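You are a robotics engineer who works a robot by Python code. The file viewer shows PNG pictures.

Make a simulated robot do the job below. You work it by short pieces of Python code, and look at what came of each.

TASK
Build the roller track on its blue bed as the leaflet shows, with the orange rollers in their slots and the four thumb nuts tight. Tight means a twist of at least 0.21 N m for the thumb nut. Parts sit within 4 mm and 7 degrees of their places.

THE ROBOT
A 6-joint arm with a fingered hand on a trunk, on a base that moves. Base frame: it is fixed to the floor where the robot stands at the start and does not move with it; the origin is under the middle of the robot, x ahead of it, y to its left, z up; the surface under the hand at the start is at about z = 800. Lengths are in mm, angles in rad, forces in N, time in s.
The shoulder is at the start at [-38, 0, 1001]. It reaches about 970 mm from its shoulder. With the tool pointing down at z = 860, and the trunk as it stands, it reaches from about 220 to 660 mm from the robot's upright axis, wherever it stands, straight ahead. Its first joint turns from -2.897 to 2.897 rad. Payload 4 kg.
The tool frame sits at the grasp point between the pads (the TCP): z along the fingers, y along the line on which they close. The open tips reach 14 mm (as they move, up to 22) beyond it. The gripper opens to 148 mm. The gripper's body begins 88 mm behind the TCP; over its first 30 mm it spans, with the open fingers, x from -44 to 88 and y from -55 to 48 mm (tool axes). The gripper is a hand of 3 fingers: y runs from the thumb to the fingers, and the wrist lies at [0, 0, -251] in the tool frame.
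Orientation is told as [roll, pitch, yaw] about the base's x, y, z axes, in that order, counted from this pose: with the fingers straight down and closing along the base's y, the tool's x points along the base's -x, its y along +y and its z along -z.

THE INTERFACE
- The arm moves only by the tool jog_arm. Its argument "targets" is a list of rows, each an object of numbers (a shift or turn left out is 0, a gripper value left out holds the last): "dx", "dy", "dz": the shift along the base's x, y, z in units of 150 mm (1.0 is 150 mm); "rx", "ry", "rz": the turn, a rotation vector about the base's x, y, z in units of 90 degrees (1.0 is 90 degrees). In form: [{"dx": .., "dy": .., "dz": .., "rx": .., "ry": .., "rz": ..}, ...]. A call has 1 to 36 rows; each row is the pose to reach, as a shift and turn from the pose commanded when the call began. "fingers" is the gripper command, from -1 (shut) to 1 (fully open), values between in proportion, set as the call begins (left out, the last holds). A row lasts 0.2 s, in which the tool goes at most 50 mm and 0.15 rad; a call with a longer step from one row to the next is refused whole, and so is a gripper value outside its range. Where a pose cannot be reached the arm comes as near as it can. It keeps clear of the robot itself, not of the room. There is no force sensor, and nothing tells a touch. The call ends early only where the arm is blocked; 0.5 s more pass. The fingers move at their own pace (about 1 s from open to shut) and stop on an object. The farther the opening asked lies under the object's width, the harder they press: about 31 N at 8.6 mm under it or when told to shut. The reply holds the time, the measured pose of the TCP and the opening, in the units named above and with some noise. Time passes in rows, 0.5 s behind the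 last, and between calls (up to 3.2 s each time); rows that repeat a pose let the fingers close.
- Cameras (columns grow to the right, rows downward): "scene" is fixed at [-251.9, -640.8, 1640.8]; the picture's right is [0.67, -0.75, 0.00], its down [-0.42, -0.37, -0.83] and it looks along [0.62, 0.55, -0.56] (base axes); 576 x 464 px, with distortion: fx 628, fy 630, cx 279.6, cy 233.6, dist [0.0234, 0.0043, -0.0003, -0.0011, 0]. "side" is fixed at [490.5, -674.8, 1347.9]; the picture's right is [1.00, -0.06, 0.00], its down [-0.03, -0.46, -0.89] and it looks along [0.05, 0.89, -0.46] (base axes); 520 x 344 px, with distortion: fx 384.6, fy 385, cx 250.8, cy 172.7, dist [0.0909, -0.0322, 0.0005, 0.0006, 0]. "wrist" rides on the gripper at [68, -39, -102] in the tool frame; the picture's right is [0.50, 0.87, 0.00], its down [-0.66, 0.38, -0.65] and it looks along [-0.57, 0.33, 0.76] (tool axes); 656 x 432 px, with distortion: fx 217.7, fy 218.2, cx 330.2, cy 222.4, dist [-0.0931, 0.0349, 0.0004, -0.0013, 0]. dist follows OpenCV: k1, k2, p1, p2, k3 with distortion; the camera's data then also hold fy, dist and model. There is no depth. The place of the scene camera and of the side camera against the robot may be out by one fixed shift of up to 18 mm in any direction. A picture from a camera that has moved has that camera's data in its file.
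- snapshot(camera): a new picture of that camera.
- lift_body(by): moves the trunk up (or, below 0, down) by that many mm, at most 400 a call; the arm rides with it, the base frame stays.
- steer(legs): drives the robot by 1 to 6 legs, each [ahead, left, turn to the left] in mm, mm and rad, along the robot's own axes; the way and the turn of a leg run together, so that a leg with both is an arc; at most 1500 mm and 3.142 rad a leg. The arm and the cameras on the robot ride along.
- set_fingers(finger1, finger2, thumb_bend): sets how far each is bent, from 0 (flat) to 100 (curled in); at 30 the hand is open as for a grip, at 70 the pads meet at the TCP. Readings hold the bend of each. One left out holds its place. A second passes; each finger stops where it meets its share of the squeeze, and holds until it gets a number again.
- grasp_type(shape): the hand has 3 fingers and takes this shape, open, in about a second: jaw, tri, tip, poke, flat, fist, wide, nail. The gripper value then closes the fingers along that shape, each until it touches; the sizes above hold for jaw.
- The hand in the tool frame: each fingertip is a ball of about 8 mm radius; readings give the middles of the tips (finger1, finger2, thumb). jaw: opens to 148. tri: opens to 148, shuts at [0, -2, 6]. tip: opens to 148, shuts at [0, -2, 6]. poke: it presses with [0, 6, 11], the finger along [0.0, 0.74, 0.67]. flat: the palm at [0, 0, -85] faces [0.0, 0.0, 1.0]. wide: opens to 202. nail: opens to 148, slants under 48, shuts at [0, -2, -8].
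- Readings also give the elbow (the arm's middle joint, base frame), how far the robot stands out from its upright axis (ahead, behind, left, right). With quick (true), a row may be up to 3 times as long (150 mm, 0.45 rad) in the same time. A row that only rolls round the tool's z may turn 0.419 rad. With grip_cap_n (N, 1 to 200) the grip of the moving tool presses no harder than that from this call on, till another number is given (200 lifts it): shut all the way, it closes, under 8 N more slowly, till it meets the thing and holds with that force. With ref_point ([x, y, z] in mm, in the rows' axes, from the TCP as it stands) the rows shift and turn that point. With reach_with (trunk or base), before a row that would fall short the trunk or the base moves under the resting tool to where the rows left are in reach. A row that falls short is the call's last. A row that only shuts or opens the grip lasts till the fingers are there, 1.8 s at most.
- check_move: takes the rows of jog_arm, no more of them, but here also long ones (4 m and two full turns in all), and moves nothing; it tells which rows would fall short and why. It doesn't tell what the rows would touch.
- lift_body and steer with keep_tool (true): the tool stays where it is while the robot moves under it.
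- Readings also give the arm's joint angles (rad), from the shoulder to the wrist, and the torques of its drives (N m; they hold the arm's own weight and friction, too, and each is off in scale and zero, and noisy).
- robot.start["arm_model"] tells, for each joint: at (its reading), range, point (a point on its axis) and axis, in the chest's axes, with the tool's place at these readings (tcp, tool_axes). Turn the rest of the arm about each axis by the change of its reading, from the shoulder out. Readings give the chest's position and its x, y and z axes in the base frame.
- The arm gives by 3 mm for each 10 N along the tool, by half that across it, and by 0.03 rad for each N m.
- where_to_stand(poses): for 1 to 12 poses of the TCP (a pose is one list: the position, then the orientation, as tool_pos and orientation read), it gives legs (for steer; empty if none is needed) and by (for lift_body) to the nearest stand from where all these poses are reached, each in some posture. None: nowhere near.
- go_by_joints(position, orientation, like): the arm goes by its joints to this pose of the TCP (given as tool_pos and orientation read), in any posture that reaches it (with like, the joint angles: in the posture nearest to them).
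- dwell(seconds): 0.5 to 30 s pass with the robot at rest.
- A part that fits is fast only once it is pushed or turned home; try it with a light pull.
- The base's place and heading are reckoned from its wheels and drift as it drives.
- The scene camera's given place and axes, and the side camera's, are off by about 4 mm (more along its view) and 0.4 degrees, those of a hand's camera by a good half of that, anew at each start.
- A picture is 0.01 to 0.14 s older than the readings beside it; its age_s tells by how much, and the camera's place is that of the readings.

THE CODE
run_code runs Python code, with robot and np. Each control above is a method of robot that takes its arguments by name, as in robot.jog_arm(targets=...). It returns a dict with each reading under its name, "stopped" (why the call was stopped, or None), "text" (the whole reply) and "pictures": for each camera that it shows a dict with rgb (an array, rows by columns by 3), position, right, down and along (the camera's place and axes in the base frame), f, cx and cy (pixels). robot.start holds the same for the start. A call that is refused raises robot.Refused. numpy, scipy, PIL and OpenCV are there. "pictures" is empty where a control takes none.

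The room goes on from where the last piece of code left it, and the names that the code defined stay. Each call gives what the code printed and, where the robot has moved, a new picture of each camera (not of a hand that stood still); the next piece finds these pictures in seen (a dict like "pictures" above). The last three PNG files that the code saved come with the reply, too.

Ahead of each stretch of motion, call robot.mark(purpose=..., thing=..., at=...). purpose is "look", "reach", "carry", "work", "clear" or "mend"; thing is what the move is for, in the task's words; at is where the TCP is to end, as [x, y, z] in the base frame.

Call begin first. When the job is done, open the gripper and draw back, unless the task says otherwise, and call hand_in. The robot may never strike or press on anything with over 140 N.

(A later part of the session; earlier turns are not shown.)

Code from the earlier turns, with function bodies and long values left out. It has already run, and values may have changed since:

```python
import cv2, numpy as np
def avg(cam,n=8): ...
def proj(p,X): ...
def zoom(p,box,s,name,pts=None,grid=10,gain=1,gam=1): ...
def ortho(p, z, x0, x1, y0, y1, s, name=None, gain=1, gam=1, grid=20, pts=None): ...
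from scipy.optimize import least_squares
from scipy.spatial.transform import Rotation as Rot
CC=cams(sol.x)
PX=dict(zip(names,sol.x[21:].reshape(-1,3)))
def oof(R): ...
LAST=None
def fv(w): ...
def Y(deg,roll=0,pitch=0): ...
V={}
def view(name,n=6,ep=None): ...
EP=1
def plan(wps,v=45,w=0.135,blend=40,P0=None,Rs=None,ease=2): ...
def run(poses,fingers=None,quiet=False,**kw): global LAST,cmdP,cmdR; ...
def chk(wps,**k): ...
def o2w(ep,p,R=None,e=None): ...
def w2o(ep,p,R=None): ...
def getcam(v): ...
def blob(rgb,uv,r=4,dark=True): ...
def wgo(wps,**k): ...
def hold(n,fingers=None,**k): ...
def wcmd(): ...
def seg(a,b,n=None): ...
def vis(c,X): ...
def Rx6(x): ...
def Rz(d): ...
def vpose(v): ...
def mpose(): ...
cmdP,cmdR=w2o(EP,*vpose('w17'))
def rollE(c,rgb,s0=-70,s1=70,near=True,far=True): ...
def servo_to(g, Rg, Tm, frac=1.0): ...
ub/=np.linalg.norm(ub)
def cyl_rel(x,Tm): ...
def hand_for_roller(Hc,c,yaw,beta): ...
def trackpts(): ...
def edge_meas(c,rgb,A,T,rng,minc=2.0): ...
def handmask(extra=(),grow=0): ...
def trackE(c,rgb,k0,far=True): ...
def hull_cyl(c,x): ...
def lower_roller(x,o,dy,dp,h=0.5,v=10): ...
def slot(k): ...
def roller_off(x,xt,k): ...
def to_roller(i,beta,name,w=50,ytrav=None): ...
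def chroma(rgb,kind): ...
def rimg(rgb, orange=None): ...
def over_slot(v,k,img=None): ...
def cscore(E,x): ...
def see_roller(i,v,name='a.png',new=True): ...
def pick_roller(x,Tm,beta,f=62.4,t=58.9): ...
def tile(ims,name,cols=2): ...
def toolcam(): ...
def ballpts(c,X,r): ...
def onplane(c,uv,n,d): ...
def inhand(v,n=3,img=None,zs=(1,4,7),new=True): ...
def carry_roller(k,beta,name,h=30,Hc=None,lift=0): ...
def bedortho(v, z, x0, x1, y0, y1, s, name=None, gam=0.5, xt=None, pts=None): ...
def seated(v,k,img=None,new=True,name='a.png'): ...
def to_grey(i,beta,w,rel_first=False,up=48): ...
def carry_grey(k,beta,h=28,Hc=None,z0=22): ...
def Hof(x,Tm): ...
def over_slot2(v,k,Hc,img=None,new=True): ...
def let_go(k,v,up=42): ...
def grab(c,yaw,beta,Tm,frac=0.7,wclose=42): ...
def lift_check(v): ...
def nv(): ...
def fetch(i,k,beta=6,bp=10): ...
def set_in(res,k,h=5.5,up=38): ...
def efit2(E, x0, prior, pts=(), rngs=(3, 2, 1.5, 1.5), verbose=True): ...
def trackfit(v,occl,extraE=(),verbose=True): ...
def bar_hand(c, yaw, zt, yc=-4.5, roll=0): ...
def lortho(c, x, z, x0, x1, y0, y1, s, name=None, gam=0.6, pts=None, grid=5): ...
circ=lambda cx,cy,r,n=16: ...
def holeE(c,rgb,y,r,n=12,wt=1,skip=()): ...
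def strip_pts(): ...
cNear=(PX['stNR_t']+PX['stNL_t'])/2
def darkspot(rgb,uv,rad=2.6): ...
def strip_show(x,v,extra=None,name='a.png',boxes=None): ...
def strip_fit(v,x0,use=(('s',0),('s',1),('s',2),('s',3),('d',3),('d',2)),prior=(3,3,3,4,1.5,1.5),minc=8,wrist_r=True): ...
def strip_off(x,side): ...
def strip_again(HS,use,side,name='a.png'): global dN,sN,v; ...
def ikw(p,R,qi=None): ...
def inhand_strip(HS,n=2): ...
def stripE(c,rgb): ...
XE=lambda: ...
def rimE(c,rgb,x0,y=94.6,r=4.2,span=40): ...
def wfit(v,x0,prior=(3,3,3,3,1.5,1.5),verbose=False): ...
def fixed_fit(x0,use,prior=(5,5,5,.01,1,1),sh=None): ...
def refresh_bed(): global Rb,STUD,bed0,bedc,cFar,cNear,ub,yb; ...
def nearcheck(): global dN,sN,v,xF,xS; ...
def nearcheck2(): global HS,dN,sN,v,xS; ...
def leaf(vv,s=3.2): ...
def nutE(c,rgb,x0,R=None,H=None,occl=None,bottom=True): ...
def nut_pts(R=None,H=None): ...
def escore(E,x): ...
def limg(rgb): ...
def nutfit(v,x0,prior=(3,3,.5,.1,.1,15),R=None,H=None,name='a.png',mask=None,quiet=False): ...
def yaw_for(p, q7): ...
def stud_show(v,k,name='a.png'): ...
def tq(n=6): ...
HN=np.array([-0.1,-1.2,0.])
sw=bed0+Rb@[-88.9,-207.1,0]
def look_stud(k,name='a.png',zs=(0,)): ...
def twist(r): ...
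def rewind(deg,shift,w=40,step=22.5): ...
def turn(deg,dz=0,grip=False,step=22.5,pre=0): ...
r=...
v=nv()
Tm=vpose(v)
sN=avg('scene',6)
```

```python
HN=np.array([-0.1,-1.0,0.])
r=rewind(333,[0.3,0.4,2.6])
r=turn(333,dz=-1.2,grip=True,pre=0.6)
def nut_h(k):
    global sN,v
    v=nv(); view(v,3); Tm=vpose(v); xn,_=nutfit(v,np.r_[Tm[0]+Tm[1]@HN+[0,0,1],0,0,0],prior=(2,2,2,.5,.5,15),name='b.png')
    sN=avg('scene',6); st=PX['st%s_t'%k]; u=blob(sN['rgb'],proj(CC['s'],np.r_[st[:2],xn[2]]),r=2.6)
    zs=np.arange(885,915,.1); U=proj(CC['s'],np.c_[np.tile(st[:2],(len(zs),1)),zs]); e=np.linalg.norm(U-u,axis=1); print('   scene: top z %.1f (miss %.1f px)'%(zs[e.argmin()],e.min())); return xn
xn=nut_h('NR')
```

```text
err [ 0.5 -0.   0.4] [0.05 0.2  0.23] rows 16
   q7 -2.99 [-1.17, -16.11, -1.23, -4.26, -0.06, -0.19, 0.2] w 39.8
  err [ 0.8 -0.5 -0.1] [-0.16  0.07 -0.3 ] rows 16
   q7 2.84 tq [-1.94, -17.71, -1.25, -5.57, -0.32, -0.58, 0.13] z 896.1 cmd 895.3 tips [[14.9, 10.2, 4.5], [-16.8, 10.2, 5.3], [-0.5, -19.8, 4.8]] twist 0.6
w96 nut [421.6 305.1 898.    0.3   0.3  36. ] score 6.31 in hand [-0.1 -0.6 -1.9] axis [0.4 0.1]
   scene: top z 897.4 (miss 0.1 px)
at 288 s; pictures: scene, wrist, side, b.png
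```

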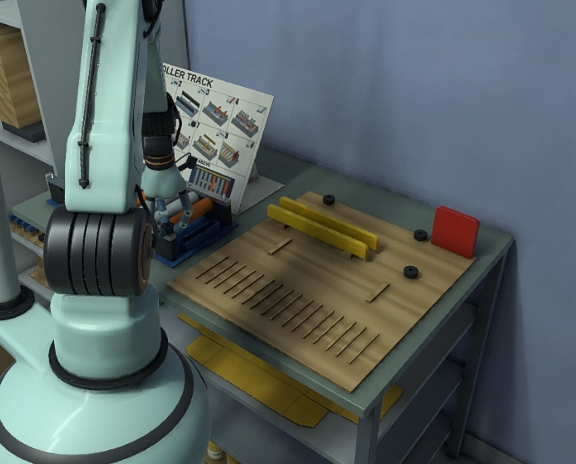

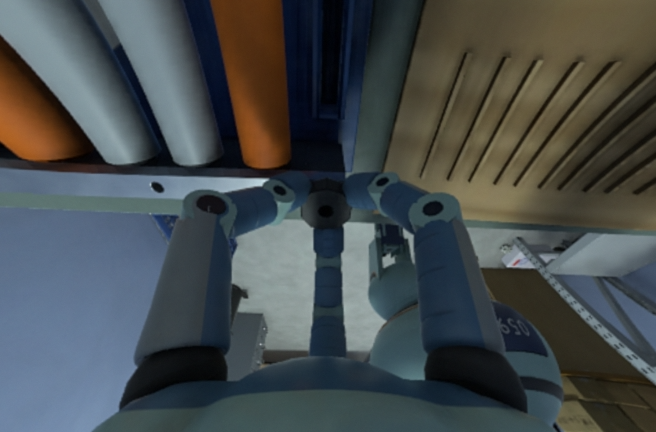

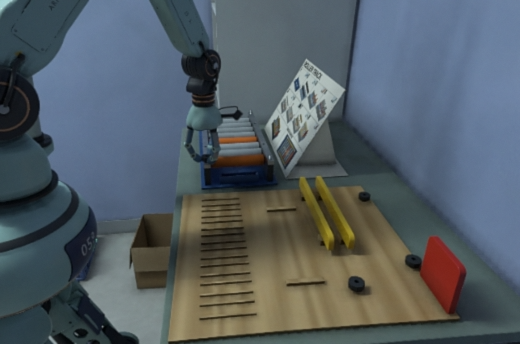

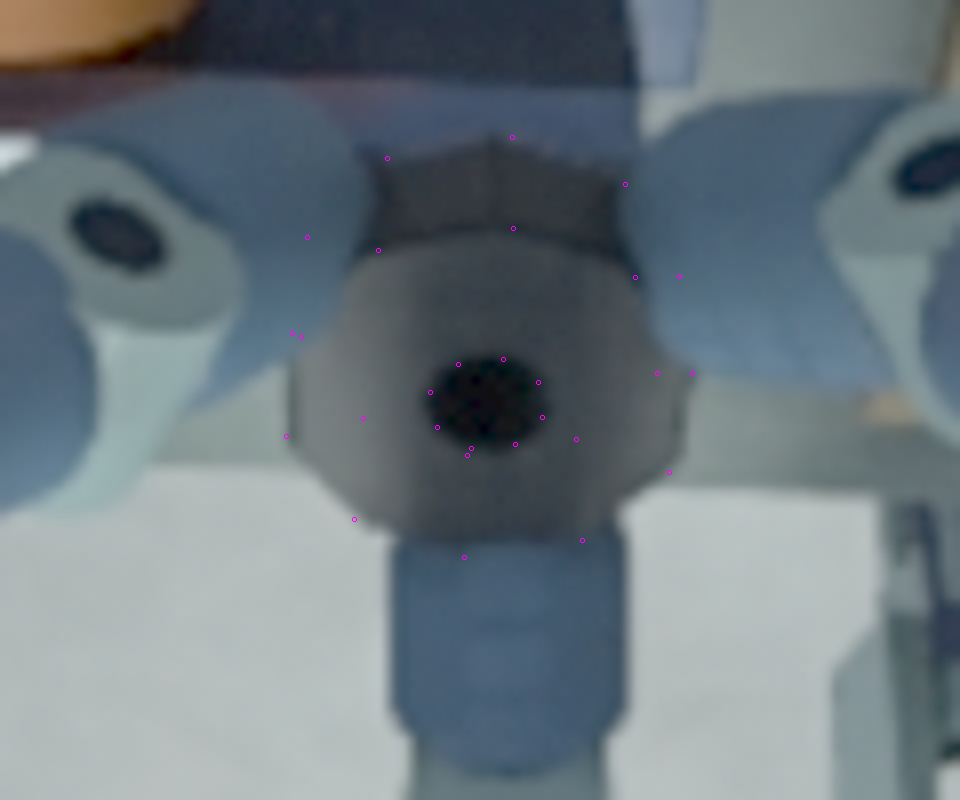

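```python
r=rewind(331,[0.3,-0.2,0.6])
for i,a in enumerate((150,90,90)):
    r=turn(a,dz=-1.3*a/360,grip=i==0,pre=.5 if i==0 else 0)
    if abs(r['joint torques'][6]-0.15)>0.16: break
xn=nut_h('NR')
for vv in ('w95','w96',v):
    T=vpose(vv); c=getcam(vv); print(vv,np.round(T[0],1),np.round(blob(V[vv]['rgb'],proj(c,T[0]+T[1]@HN+[0,0,2]),r=9),2),np.round(blob(V[vv]['rgb'],proj(c,cNear-ub*94.6-[0,0,13]),r=8),2))
```

```text
err [ 0.9  0.3 -0.6] [-0.14  0.18  0.16] rows 16
   q7 -2.96 [-1.27, -16.29, -1.23, -4.22, -0.24, -0.21, 0.15] w 40.9
  err [-2.2 -0.2 -0.8] [-0.18  0.32 -0.41] rows 8
   q7 -0.32 tq [-1.19, -18.76, -1.3, -8.19, -0.46, -1.4, 0.15] z 894.6 cmd 894.8 tips [[16.7, 8.5, 4.9], [-17.9, 9.4, 5.4], [0.6, -18.1, 4.6]] twist 0.5
  err [-0.6  1.4 -0.3] [ 0.04  0.11 -0.08] rows 4
   q7 1.24 tq [1.89, -16.55, -1.27, -4.75, -0.99, 0.29, 0.17] z 893.9 cmd 894.5 tips [[14.5, 9.3, 3.1], [-19.4, 9.3, 5.3], [0.2, -19.8, 5.1]] twist 2.7
  err [ 2.5  0.8 -0.9] [ 0.09  0.09 -0.04] rows 4
   q7 2.81 tq [-1.84, -16.74, -1.22, -3.66, 0.02, 0.38, 0.19] z 892.5 cmd 894.2 tips [[14.5, 9.3, 3.1], [-19.4, 9.3, 5.3], [0.2, -18.2, 4.1]] twist 2.7
w97 nut [421.  304.9 894.5   0.3   0.2  30.2] score 6.20 in hand [-1.9  0.8 -2.1] axis [ 0.2 -0.3]
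   scene: top z 896.0 (miss 0.2 px)
w95 [421.7 304.6 895.3] [325.33 213.44] [157.57 187.57]
w96 [421.5 304.5 896.1] [325.48 210.8 ] [157.21 186.95]
w97 [423.1 305.  892.5] [326.02 214.68] [156.73 187.53]
at 298 s; pictures: scene, wrist, side, b.png
```

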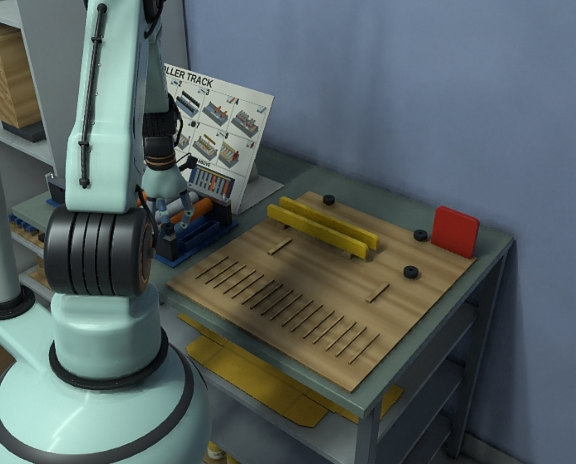

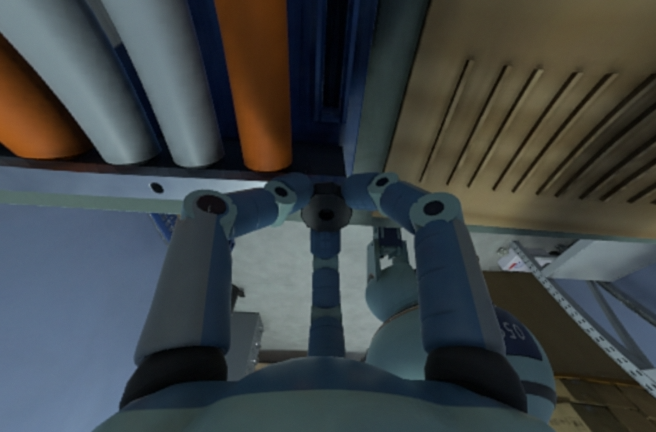

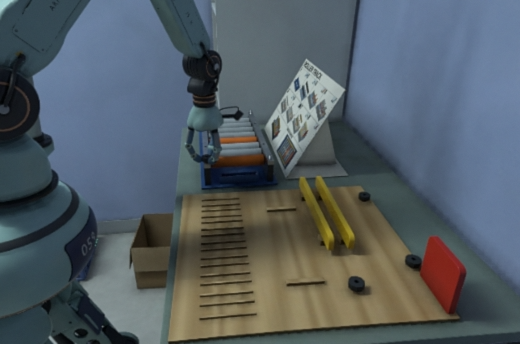

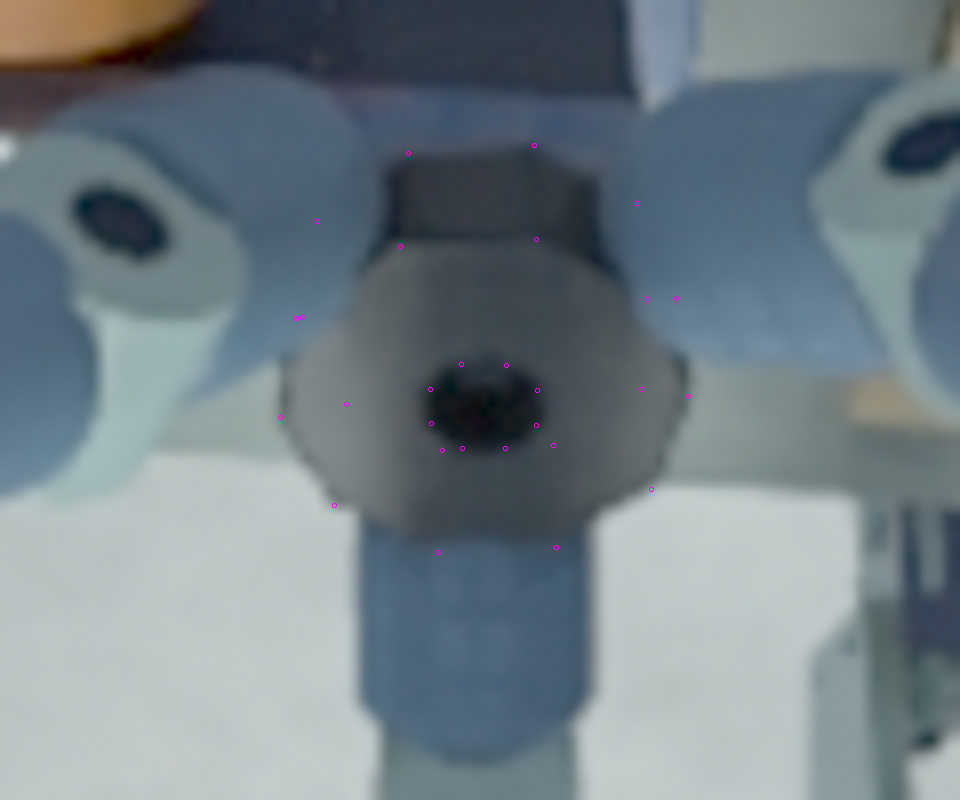

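```python
p,R=wcmd(); print('centre now',p+R@HN)
def rewind(to,q7=-2.93,w=40,step=23):
    # open and wind back to last-joint angle q7, ending with the TCP at 'to'
    p,R=wcmd(); deg=np.degrees(LAST['joint angles'][6]-q7); n=int(np.ceil(deg/step)); ps=[(cmdP.copy(),cmdR.copy())]
    for i in range(1,n+1): ps.append(w2o(EP,p+(np.array(to)-p)*min(1,i/5),Rz(deg*i/n)@R))
    r=run(ps,w,quiet=True); print('   q7 %.2f'%r['joint angles'][6],r['joint torques'],'w',r['gripper_width']); return r
HN=np.zeros(3)
r=rewind([420.3,304.7,895.6])
for i,a in enumerate((90,80,80,80)):
    r=turn(a,dz=-1.3*a/360,grip=i==0)
    if abs(r['joint torques'][6]-0.15)>0.16: break
```

```text
centre now [421.06  304.729 894.175]
  err [0.8 0.1 1.3] [ 0.21  0.01 -0.03] rows 16
   q7 -2.92 [-1.5, -15.68, -1.27, -4.64, -0.18, -0.07, 0.12] w 39.5
  err [ 0.8 -0.3 -0.6] [ 0.16  0.27 -0.39] rows 5
   q7 -1.35 tq [-3.35, -16.82, -1.17, -4.93, 0.37, -0.03, 0.19] z 895.3 cmd 895.3 tips [[16.9, 10.2, 5.8], [-17.1, 8.8, 5.3], [-0.1, -19.0, 4.3]] twist 1.1
  err [-0.  -1.2 -2.1] [ 0.07  0.25 -0.03] rows 4
   q7 0.04 tq [-1.49, -17.31, -1.32, -6.78, 0.03, -0.99, 0.29] z 894.0 cmd 895.0 tips [[18.5, 7.9, 6.8], [-16.5, 9.2, 4.8], [-0.1, -19.0, 4.3]] twist -2.1
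  err [-2.1 -0.  -1.6] [-0.13  0.22  0.39] rows 4
   q7 1.44 tq [0.9, -19.37, -1.22, -7.19, -0.38, -1.07, 0.46] z 893.8 cmd 894.7 tips [[20.1, -0.5, 4.3], [-8.5, 18.6, 2.2], [0.6, -17.6, 3.8]] twist -20.9
at 307 s; pictures: scene, wrist, side
```

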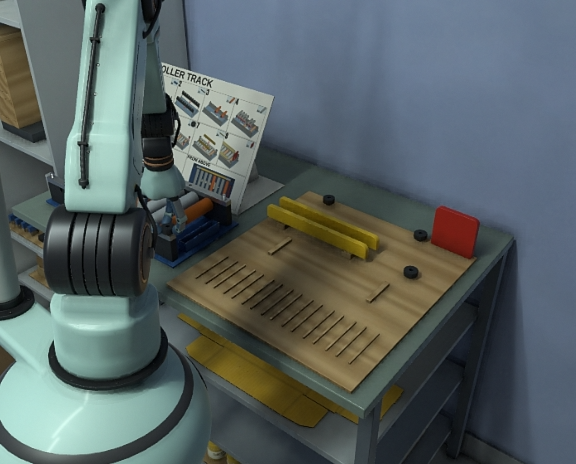

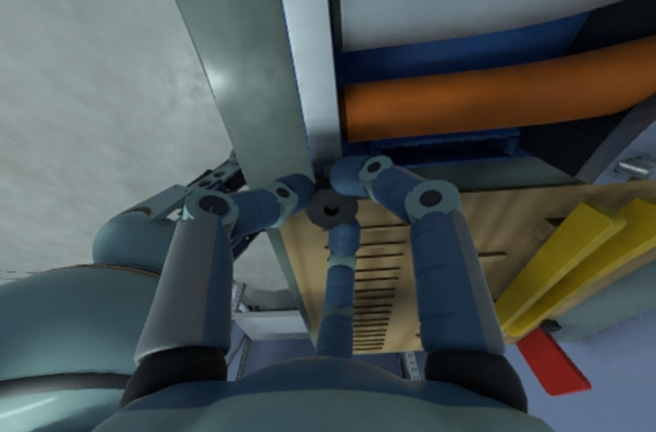

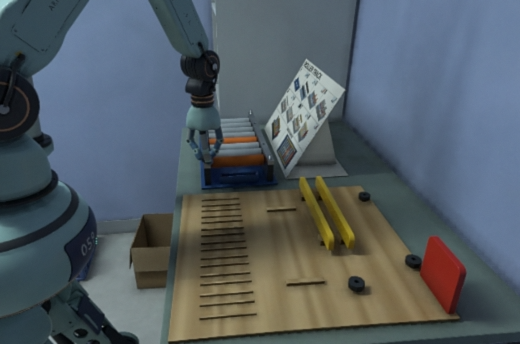

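```python
v1=nv(); view(v1,4)
r=turn(30)
v2=nv(); view(v2,4)
r=robot.dwell(seconds=0.5); print(r['joint torques'])
ims=[]
for vv in (v1,v2):
    ims.append(ortho(getcam(vv),895,421-26,421+26,305-26,305+26,11,gam=.45,grid=10))
tile(ims,'a.png')
```

```text
err [-1.5  1.4 -1.1] [0.15 0.34 0.71] rows 2
   q7 1.94 tq [2.2, -18.62, -1.34, -5.6, -0.61, -0.23, 0.89] z 893.2 cmd 894.7 tips [[19.4, -0.6, 3.4], [-10.2, 16.5, 3.9], [0.6, -17.6, 3.8]] twist -18.7
[2.48, -18.26, -1.27, -5.69, -0.51, -0.14, 0.81]
at 308 s; pictures: scene, wrist, side, a.png
```

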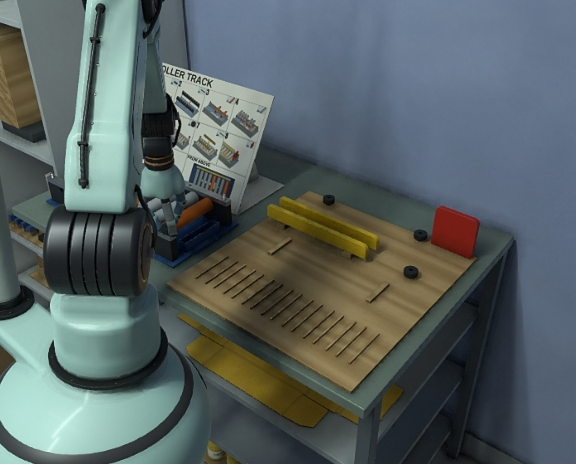

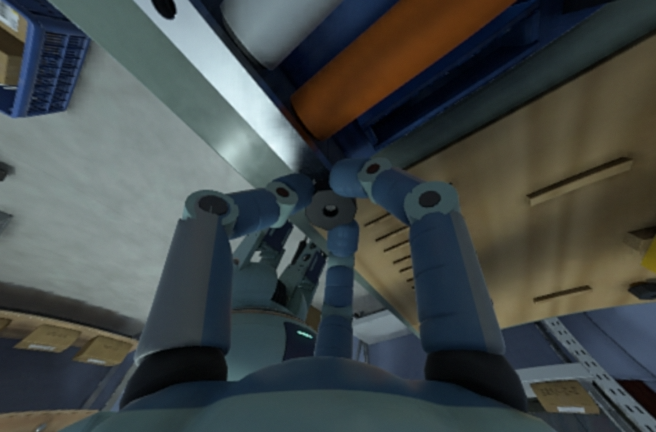

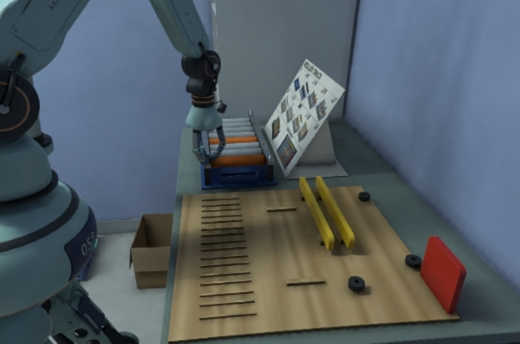

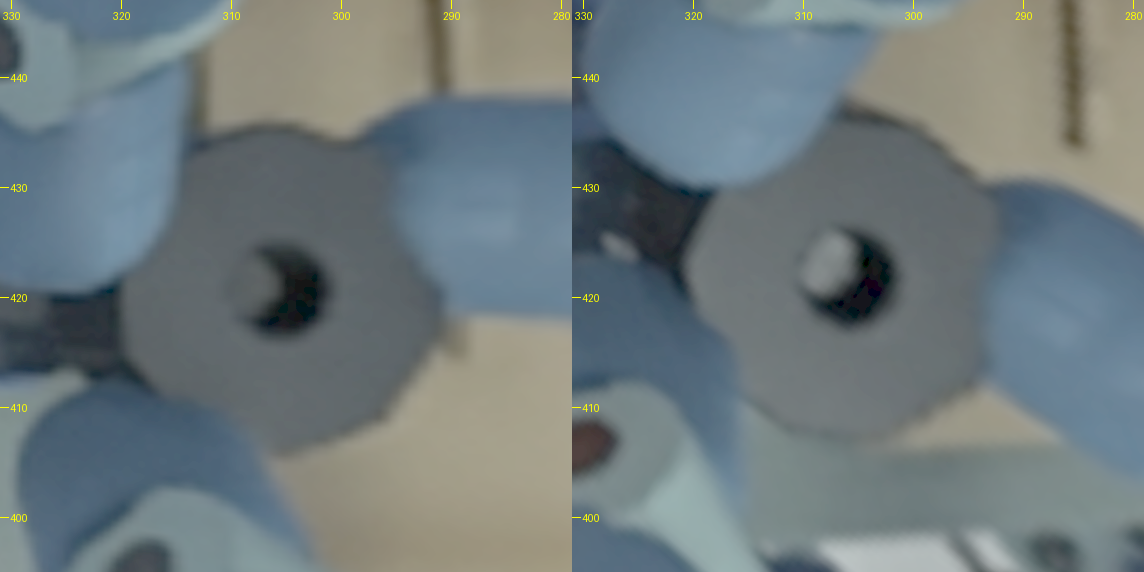

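```python
sN=avg('scene',8); dN=avg('side',8)
def boxP(hx,hy,h):
    P=[]
    for sx in(-1,1):
        for y in np.linspace(-hy,hy,9): P+=[[sx*hx,y,0],[sx*hx,y,h]]
        for z in np.linspace(0,h,9): P+=[[sx*hx,-hy,z],[sx*hx,hy,z]]
    return np.array(P,float)
xr0=np.r_[862,-140,808.3,0,0,2.7]
def redshow(x,dim,name='a.png'):
    W=boxP(*dim)@Rx6(x).T+x[:3]; ims=[]
    for c,im,s in((CC['s'],sN,7),(CC['d'],dN,6),(getcam('w88'),V['w88'],3.6),(getcam('w78'),V['w78'],4.5)):
        u=np.round(proj(c,x[:3]+[0,0,50])).astype(int); h=int(300/s)
        ims.append(zoom(im,(u[0]-h,u[1]-h,u[0]+h,u[1]+h),s,'t.png',gam=.6,pts=vis(c,W),grid=0).resize((600,600)))
    tile(ims,name)
redshow(xr0,(6,50,102))
```

```text
at 308 s; pictures: t.png, a.png
```

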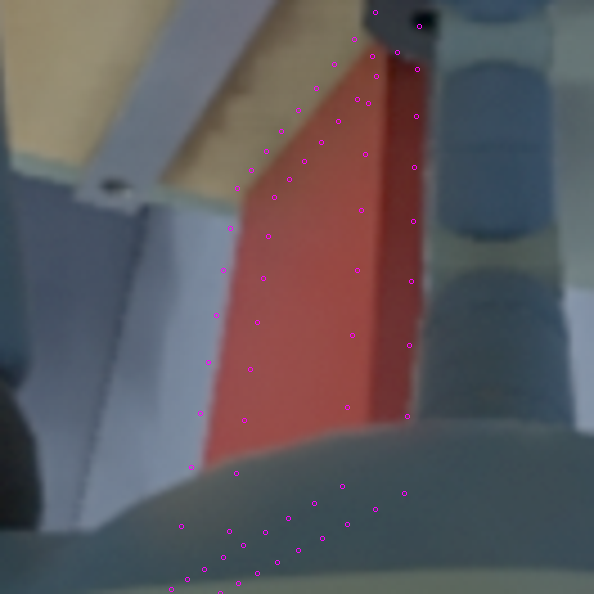

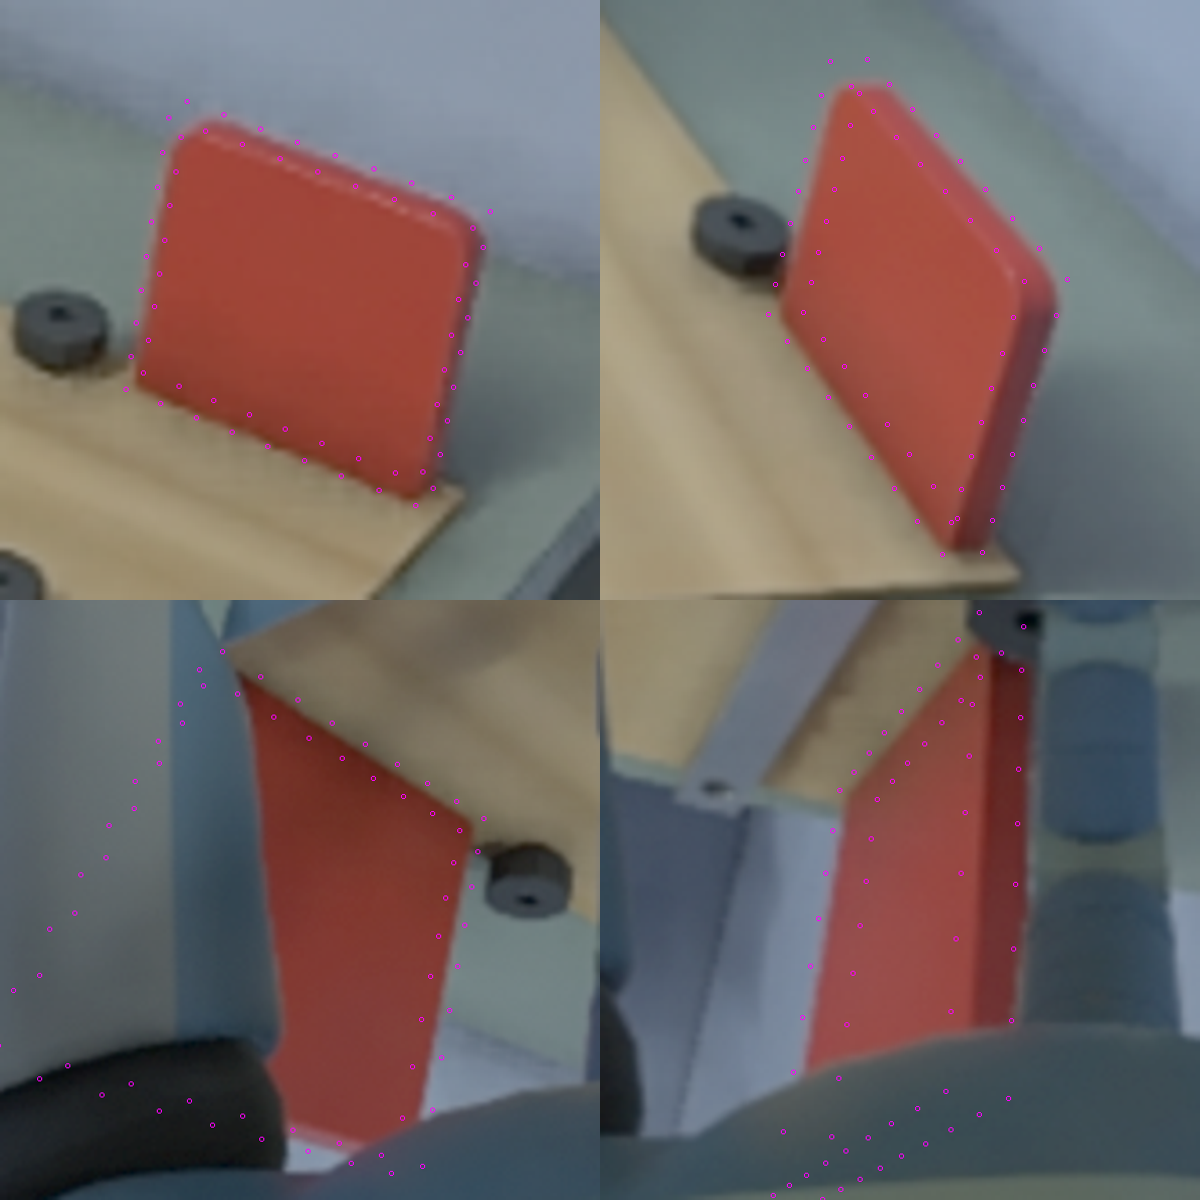

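```python
def gfit(Efun,x0,prior,rngs=(4,2.5,1.5,1.5),verbose=True):
    # Efun(x)-> list of (cam,rgb,a,b) in world
    x=np.array(x0,float); xp=x.copy(); pr=np.array(prior,float)
    for rng in rngs:
        ms=[]
        for c,rgb,a,b in Efun(x):
            n_=int(np.clip(np.linalg.norm(proj(c,a)-proj(c,b))/3,2,25)); A=seg(a,b,n_); T=(b-a)/np.linalg.norm(b-a)
            uv,n,ok=edge_meas(c,rgb,A,np.tile(T,(len(A),1)),rng); ms.append((n_,uv,n,ok))
        def parts(x): return [((proj(e[0],seg(e[2],e[3],m[0]))-m[1])*m[2]).sum(1)[m[3]] for e,m in zip(Efun(x),ms)]
        def f(x):
            r=np.concatenate(parts(x)); return np.r_[np.sign(r)*.5*np.sqrt(np.log1p((r/.5)**2)),(x-xp)*.35/pr]
        s=least_squares(f,x); x=s.x
    if verbose: print(np.round(x,2),'sd',np.round(.35*np.sqrt(np.diag(np.linalg.inv(s.jac.T@s.jac))),2)); print([(len(p),round(float(np.median(p)),1)) if len(p) else 0 for p in parts(x)])
    return x
cs,cd,c88,c78=CC['s'],CC['d'],getcam('w88'),getcam('w78')
def redE(x):
    hx,hy,h=x[4:7]; R=Rz(x[3]); W=lambda a:R@np.array(a,float)+x[:3]; E=[]
    def A(c,im,a,b): E.append((c,im['rgb'],W(a),W(b)))
    for c,im in((cs,sN),(cd,dN)):
        A(c,im,[-hx,hy,22],[-hx,hy,h-15]); A(c,im,[-hx,-hy+5,0],[-hx,hy-5,0]); A(c,im,[hx,-hy,8],[hx,-hy,h-15]); A(c,im,[hx,-hy+15,h],[hx,hy-15,h]); A(c,im,[-hx,-hy,8],[-hx,-hy,h-15])
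    A(c88,V['w88'],[-hx,hy,8],[-hx,hy,h-15]); A(c88,V['w88'],[-hx,-hy+20,0],[-hx,hy-5,0])
    A(c78,V['w78'],[-hx,hy,22],[-hx,hy,65]); A(c78,V['w78'],[-hx,-hy,8],[-hx,-hy,65]); A(c78,V['w78'],[-hx,-hy+5,0],[-hx,hy-15,0])
    return E
xR=gfit(redE,[863.5,-141,808.5,2.7,4.8,48,100],[3,3,.5,2,1,3,4])
redshow(np.r_[xR[:3],0,0,xR[3]],xR[4:]); print(PX['nut2'])
```

```text
[ 864.3  -139.88  808.58    1.75    5.15   49.63   98.21] sd [0.12 0.1  0.12 0.07 0.13 0.09 0.31]
[(7, -0.1), (12, 0.8), (9, -0.2), (10, -0.0), (9, -0.2), (8, 0.2), (14, 0.8), (11, -0.0), (11, 0.0), (11, 0.2), (22, -0.0), (20, -0.1), (13, 0.0), (15, 0.0), (12, -0.2)]
[852.571 -64.542 826.53 ]
at 308 s; pictures: t.png, a.png
```

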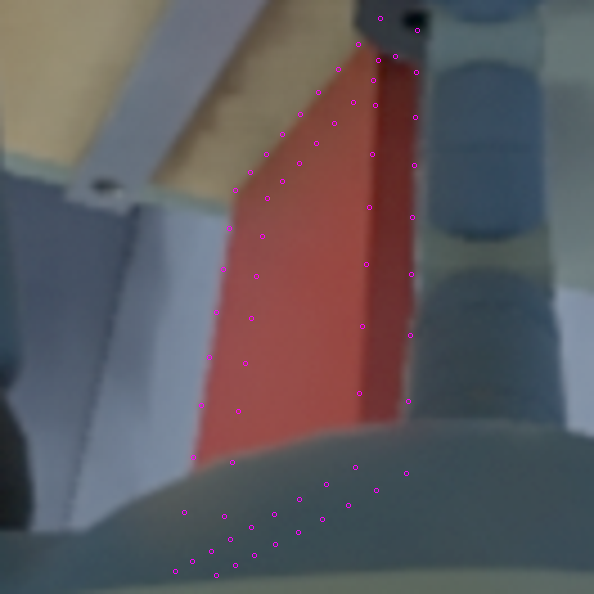

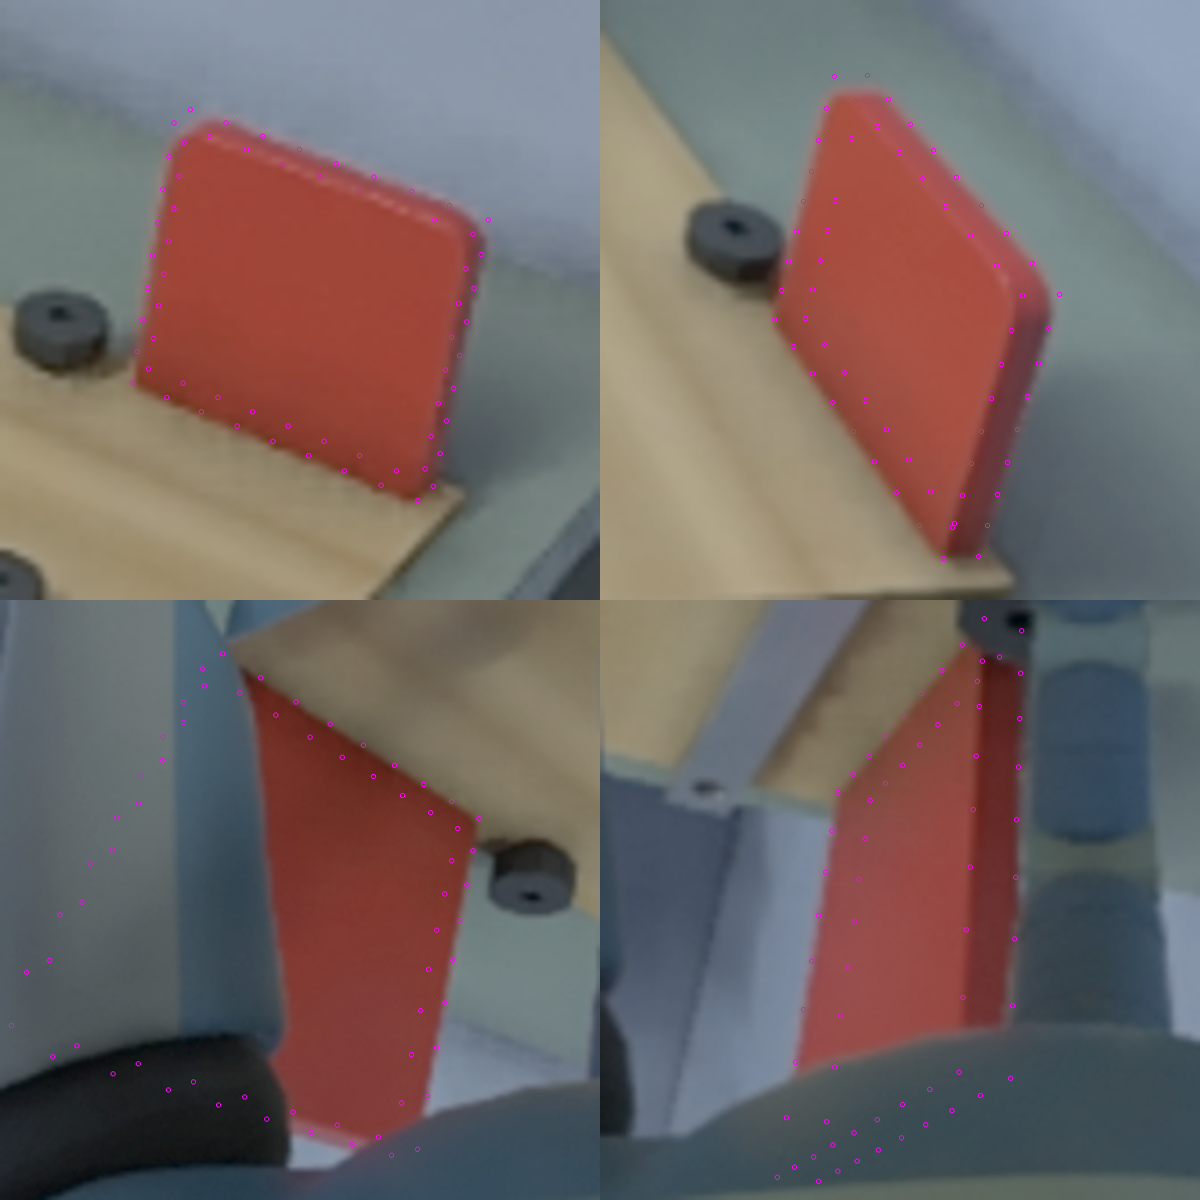

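```python
def lean(az,deg): # tips outward along azimuth az
    a=np.radians(az); return Rot.from_rotvec(-np.radians(deg)*np.array([-np.sin(a),np.cos(a),0])).as_matrix()
def hand_caps(T,r):
    C=[]
    for a in(30,150,-90):
        d=np.array([np.cos(np.radians(a)),np.sin(np.radians(a)),0]); J=[d*(r+3)+[0,0,5],d*(r+11)+[0,0,-8],d*(r+20)+[0,0,-37],d*35+[0,0,-86]]
        for i,rad in enumerate((10,10.5,12.5)): C+=[(q,rad) for q in seg(J[i],J[i+1],6)]
    C+=[(np.array([36*np.cos(a),36*np.sin(a),-97]),12) for a in np.radians(np.arange(0,360,15))]+[(np.array([18*np.cos(a),18*np.sin(a),-97]),12) for a in np.radians(np.arange(0,360,45))]
    C+=[(np.array([68,-39,-104.]),20)]
    return np.array([T[0]+T[1]@q for q,_ in C]),np.array([k for _,k in C])
def box_clear(T,r,c,yaw,half):
    P,rad=hand_caps(T,r); L=(P-c)@Rz(yaw); return (np.linalg.norm(np.clip(np.abs(L)-half,0,None),axis=1)-rad).min()
redc=xR[:3]+[0,0,49.3]; redh=np.array([5.2,49.7,49.3])
n2=PX['nut2']; Rg=lean(-5,11.5)@Y(-28); g=np.r_[n2[:2],820.6]-Rg@[0,-1,6]; hv=g+[0,0,34]; p,R=wcmd(); print(g,np.degrees(oof(R)))
wps=[(p+[0,0,36],R),([600,160,925],Y(-92)),([780,10,903],lean(-5,9)@Y(-36)),(hv+[-6,8,10],Rg),(hv,Rg)]
print(chk([w2o(EP,*q) for q in wps+[(g,Rg)]]), ikw(g,Rg))
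ps=plan([w2o(EP,*q) for q in wps+[(g,Rg)]],v=20,blend=20)
print('red clearance',[round(box_clear(o2w(EP,*q),29,redc,xR[3],redh)) for q in ps[-10:]])
```

```text
[851.841 -63.554 826.557] [   0.       0.    -152.565]
every row is in reach (array([ 0.079,  1.357,  0.471,  0.007,  1.013, -1.16 ]), np.float64(3.4010822759774147e-13))
red clearance [102, 87, 71, 57, 44, 26, 14, 10, 10, 8]
at 308 s; pictures: scene, wrist, side
```

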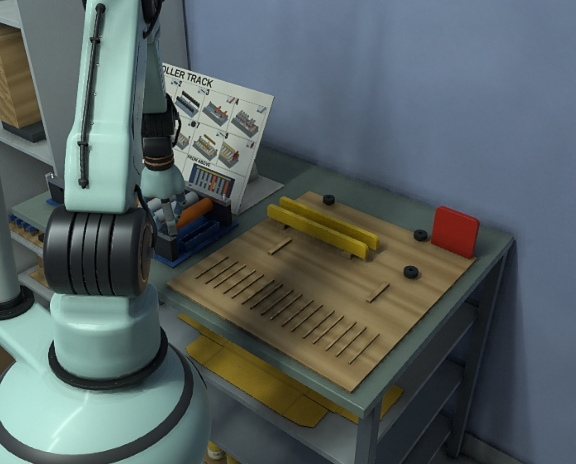

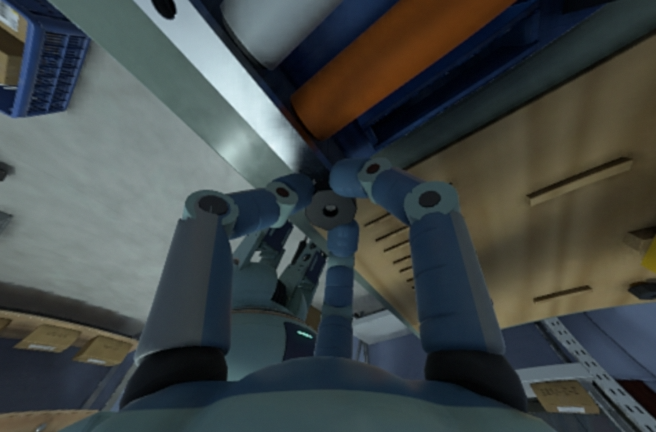

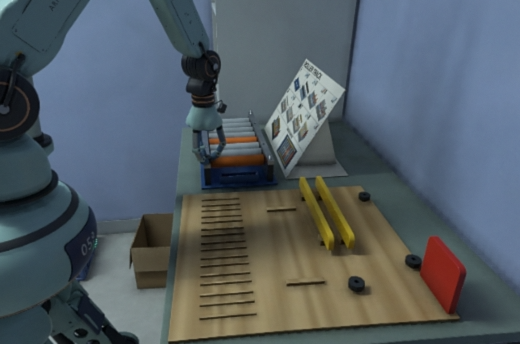

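```python
robot.mark(purpose='clear',thing='thumb nut',at=list(p+[0,0,36]))
ps=plan([w2o(EP,*q) for q in wps],v=42,blend=18,ease=3)
r=run([(cmdP.copy(),cmdR.copy())]+ps[:4],42,quiet=True) if False else None
robot.mark(purpose='reach',thing='thumb nut',at=list(g))
r=run([(cmdP.copy(),cmdR.copy())]+ps,42)
v=nv(); view(v,5); c=getcam(v); print(v,vpose(v)[0],wcmd()[0])
xn,_=nutfit(v,np.r_[n2,0,0,0],prior=(3,3,1.5,.1,.1,15))
sN=avg('scene',6); dN=avg('side',6); look_stud('NR','b.png')
```

```text
t 313.7 stopped: None | pos [849.5, -55.0, 861.3] ori [0.078, -0.184, -0.492] w 41.6 
  tips [[25.4, 13.9, 6.6], [-24.4, 15.0, 6.0], [0.3, -29.0, 6.1]] bend [59.0, 59.0, 59.0] 
  q [0.079, 1.29, 0.0, 0.508, 0.005, 1.044, -1.159] tq [-0.41, -24.33, -1.2, -6.75, -0.27, -0.31, 0.19] 
  base [102.0, 6.8, 0.012] chest [57.8, 0.9, 1155.7] [0.9951, 0.0061, -0.099] travel [-300.0, 17.0] out [807.0, 260.0, 334.0, 260.0]
  err [-0.1  0.9  0.7] [-0.05  0.06  0.02] rows 23
w100 [851.    -62.854 862.02 ] [851.841 -63.554 860.557]
w100 nut [852.7 -63.9 826.9  -0.   -0.    8.5] score 6.22 in hand [ 4.5 -2.8 34.8] axis [-10.5   4.3]
at 314 s; pictures: scene, wrist, side, a.png, t.png, b.png
```

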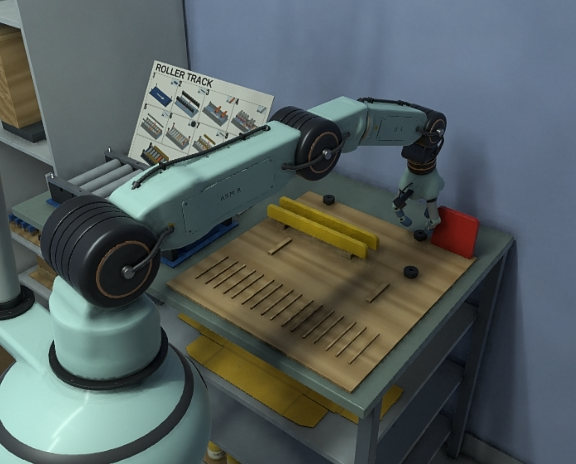

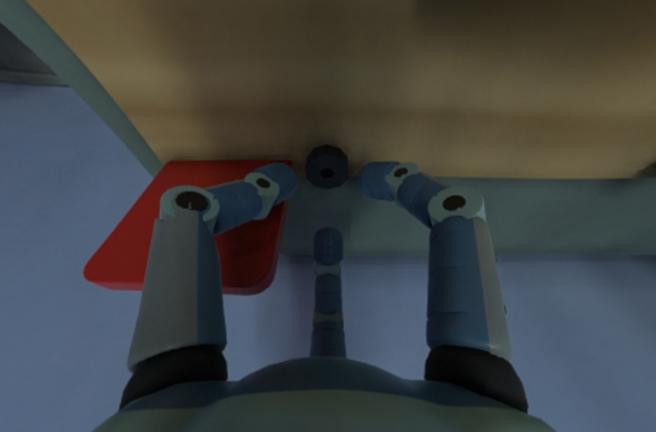

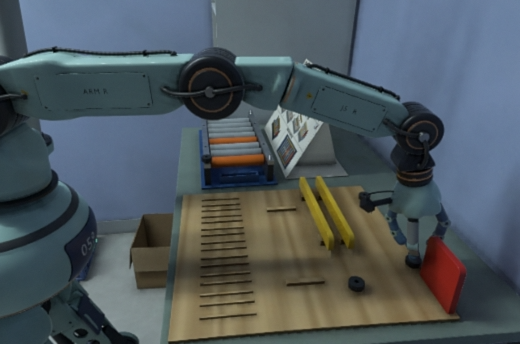

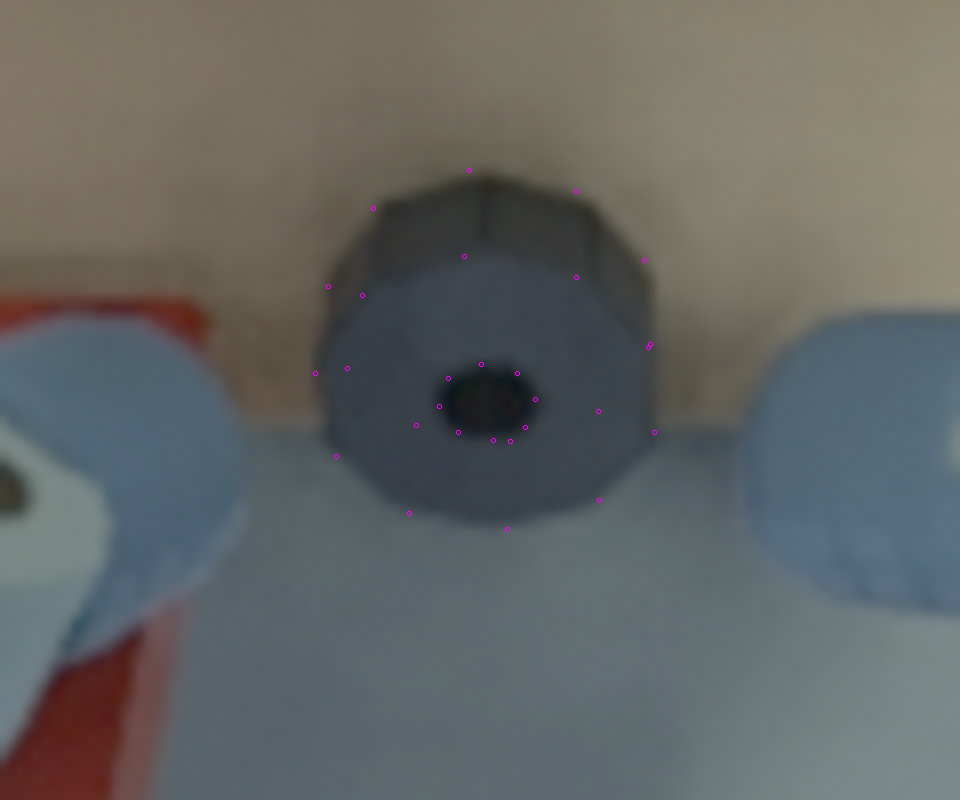

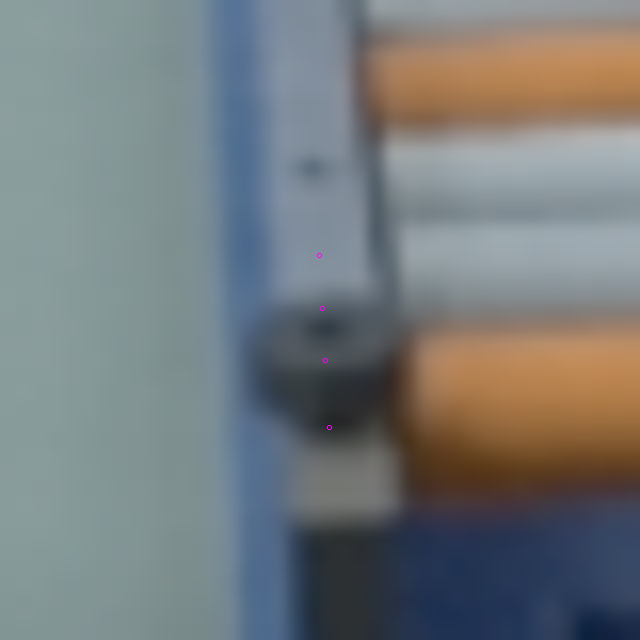

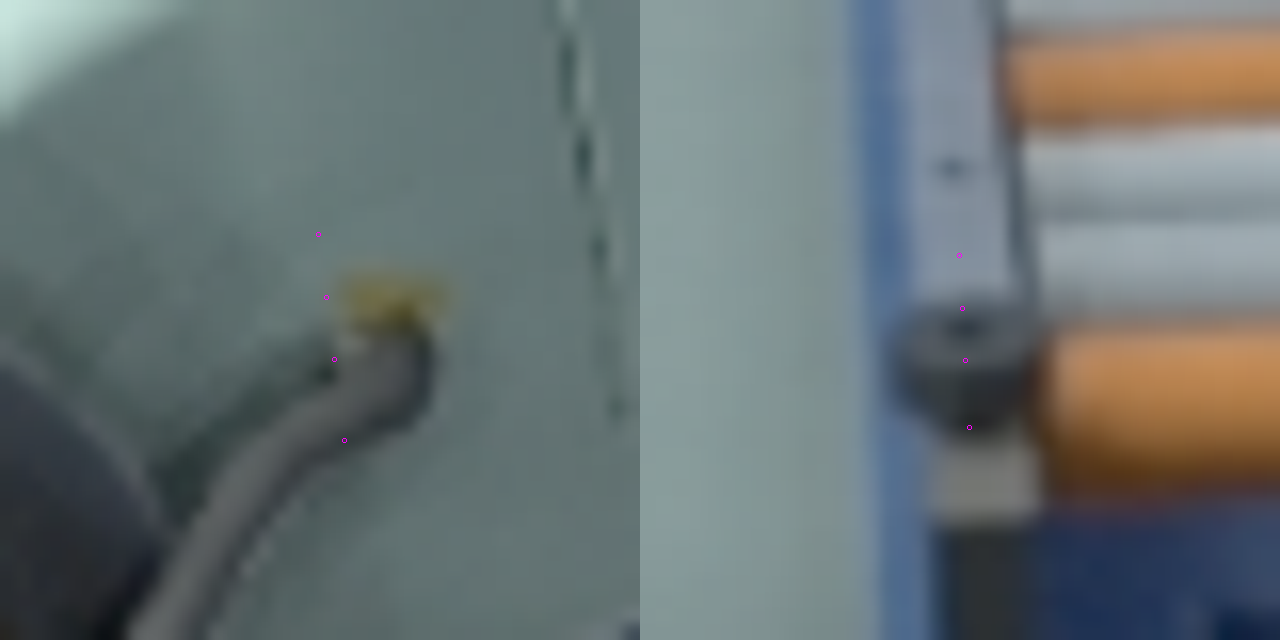

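```python
Tm=vpose(v); g=np.r_[xn[:2],821.4]-Rg@[0,-1,6]; g2,R2=servo_to(g,Rg,Tm,0.7); print(g,g2,chk([w2o(EP,g2,R2)]))
robot.mark(purpose='reach',thing='thumb nut',at=list(g))
r=wgo([(g2,R2)],v=14)
r=hold(1,fingers=-1)
v=nv(); view(v,4)
xn,_=nutfit(v,np.r_[xn[:2],827.5,-4,0,0],prior=(3,3,2,6,6,15))
```

```text
[851.938 -62.883 827.357] [852.527 -63.373 826.334] every row is in reach
t 314.8 stopped: None | pos [848.9, -55.7, 827.5] ori [0.078, -0.184, -0.492] w 41.6 
  tips [[25.4, 13.9, 6.6], [-24.4, 15.0, 6.0], [0.3, -29.0, 6.1]] bend [59.0, 59.0, 59.0] 
  q [0.079, 1.374, 0.0, 0.435, 0.005, 1.033, -1.159] tq [0.23, -23.44, -1.18, -6.55, -0.11, -0.28, 0.08] 
  base [102.0, 6.8, 0.012] chest [57.8, 0.8, 1155.6] [0.9951, 0.0062, -0.0991] travel [-300.0, 17.0] out [807.0, 260.0, 334.0, 260.0]
  err [-1.4  0.   1.2] [-0.13  0.13  0.05] rows 4
t 315.9 stopped: None | pos [849.0, -55.8, 827.1] ori [0.078, -0.185, -0.492] w 25.8 
  tips [[15.7, 10.6, 5.7], [-18.0, 9.9, 5.4], [-0.2, -19.9, 5.3]] bend [65.0, 64.0, 63.0] 
  q [0.079, 1.374, 0.0, 0.436, 0.005, 1.033, -1.157] tq [-0.11, -23.83, -1.3, -7.28, -0.18, -0.29, 0.13] 
  base [102.0, 6.8, 0.012] chest [58.0, 0.8, 1155.6] [0.995, 0.0061, -0.0993] travel [-300.0, 17.0] out [802.0, 260.0, 334.0, 260.0]
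  err [-1.3 -0.1  0.8] [-0.16  0.08  0.05] rows 1
w101 nut [852.6 -63.3 827.   -3.7   0.1  -0. ] score 5.75 in hand [-1.   0.3 -0.8] axis [-7.4  2.5]
at 316 s; pictures: scene, wrist, side, a.png
```

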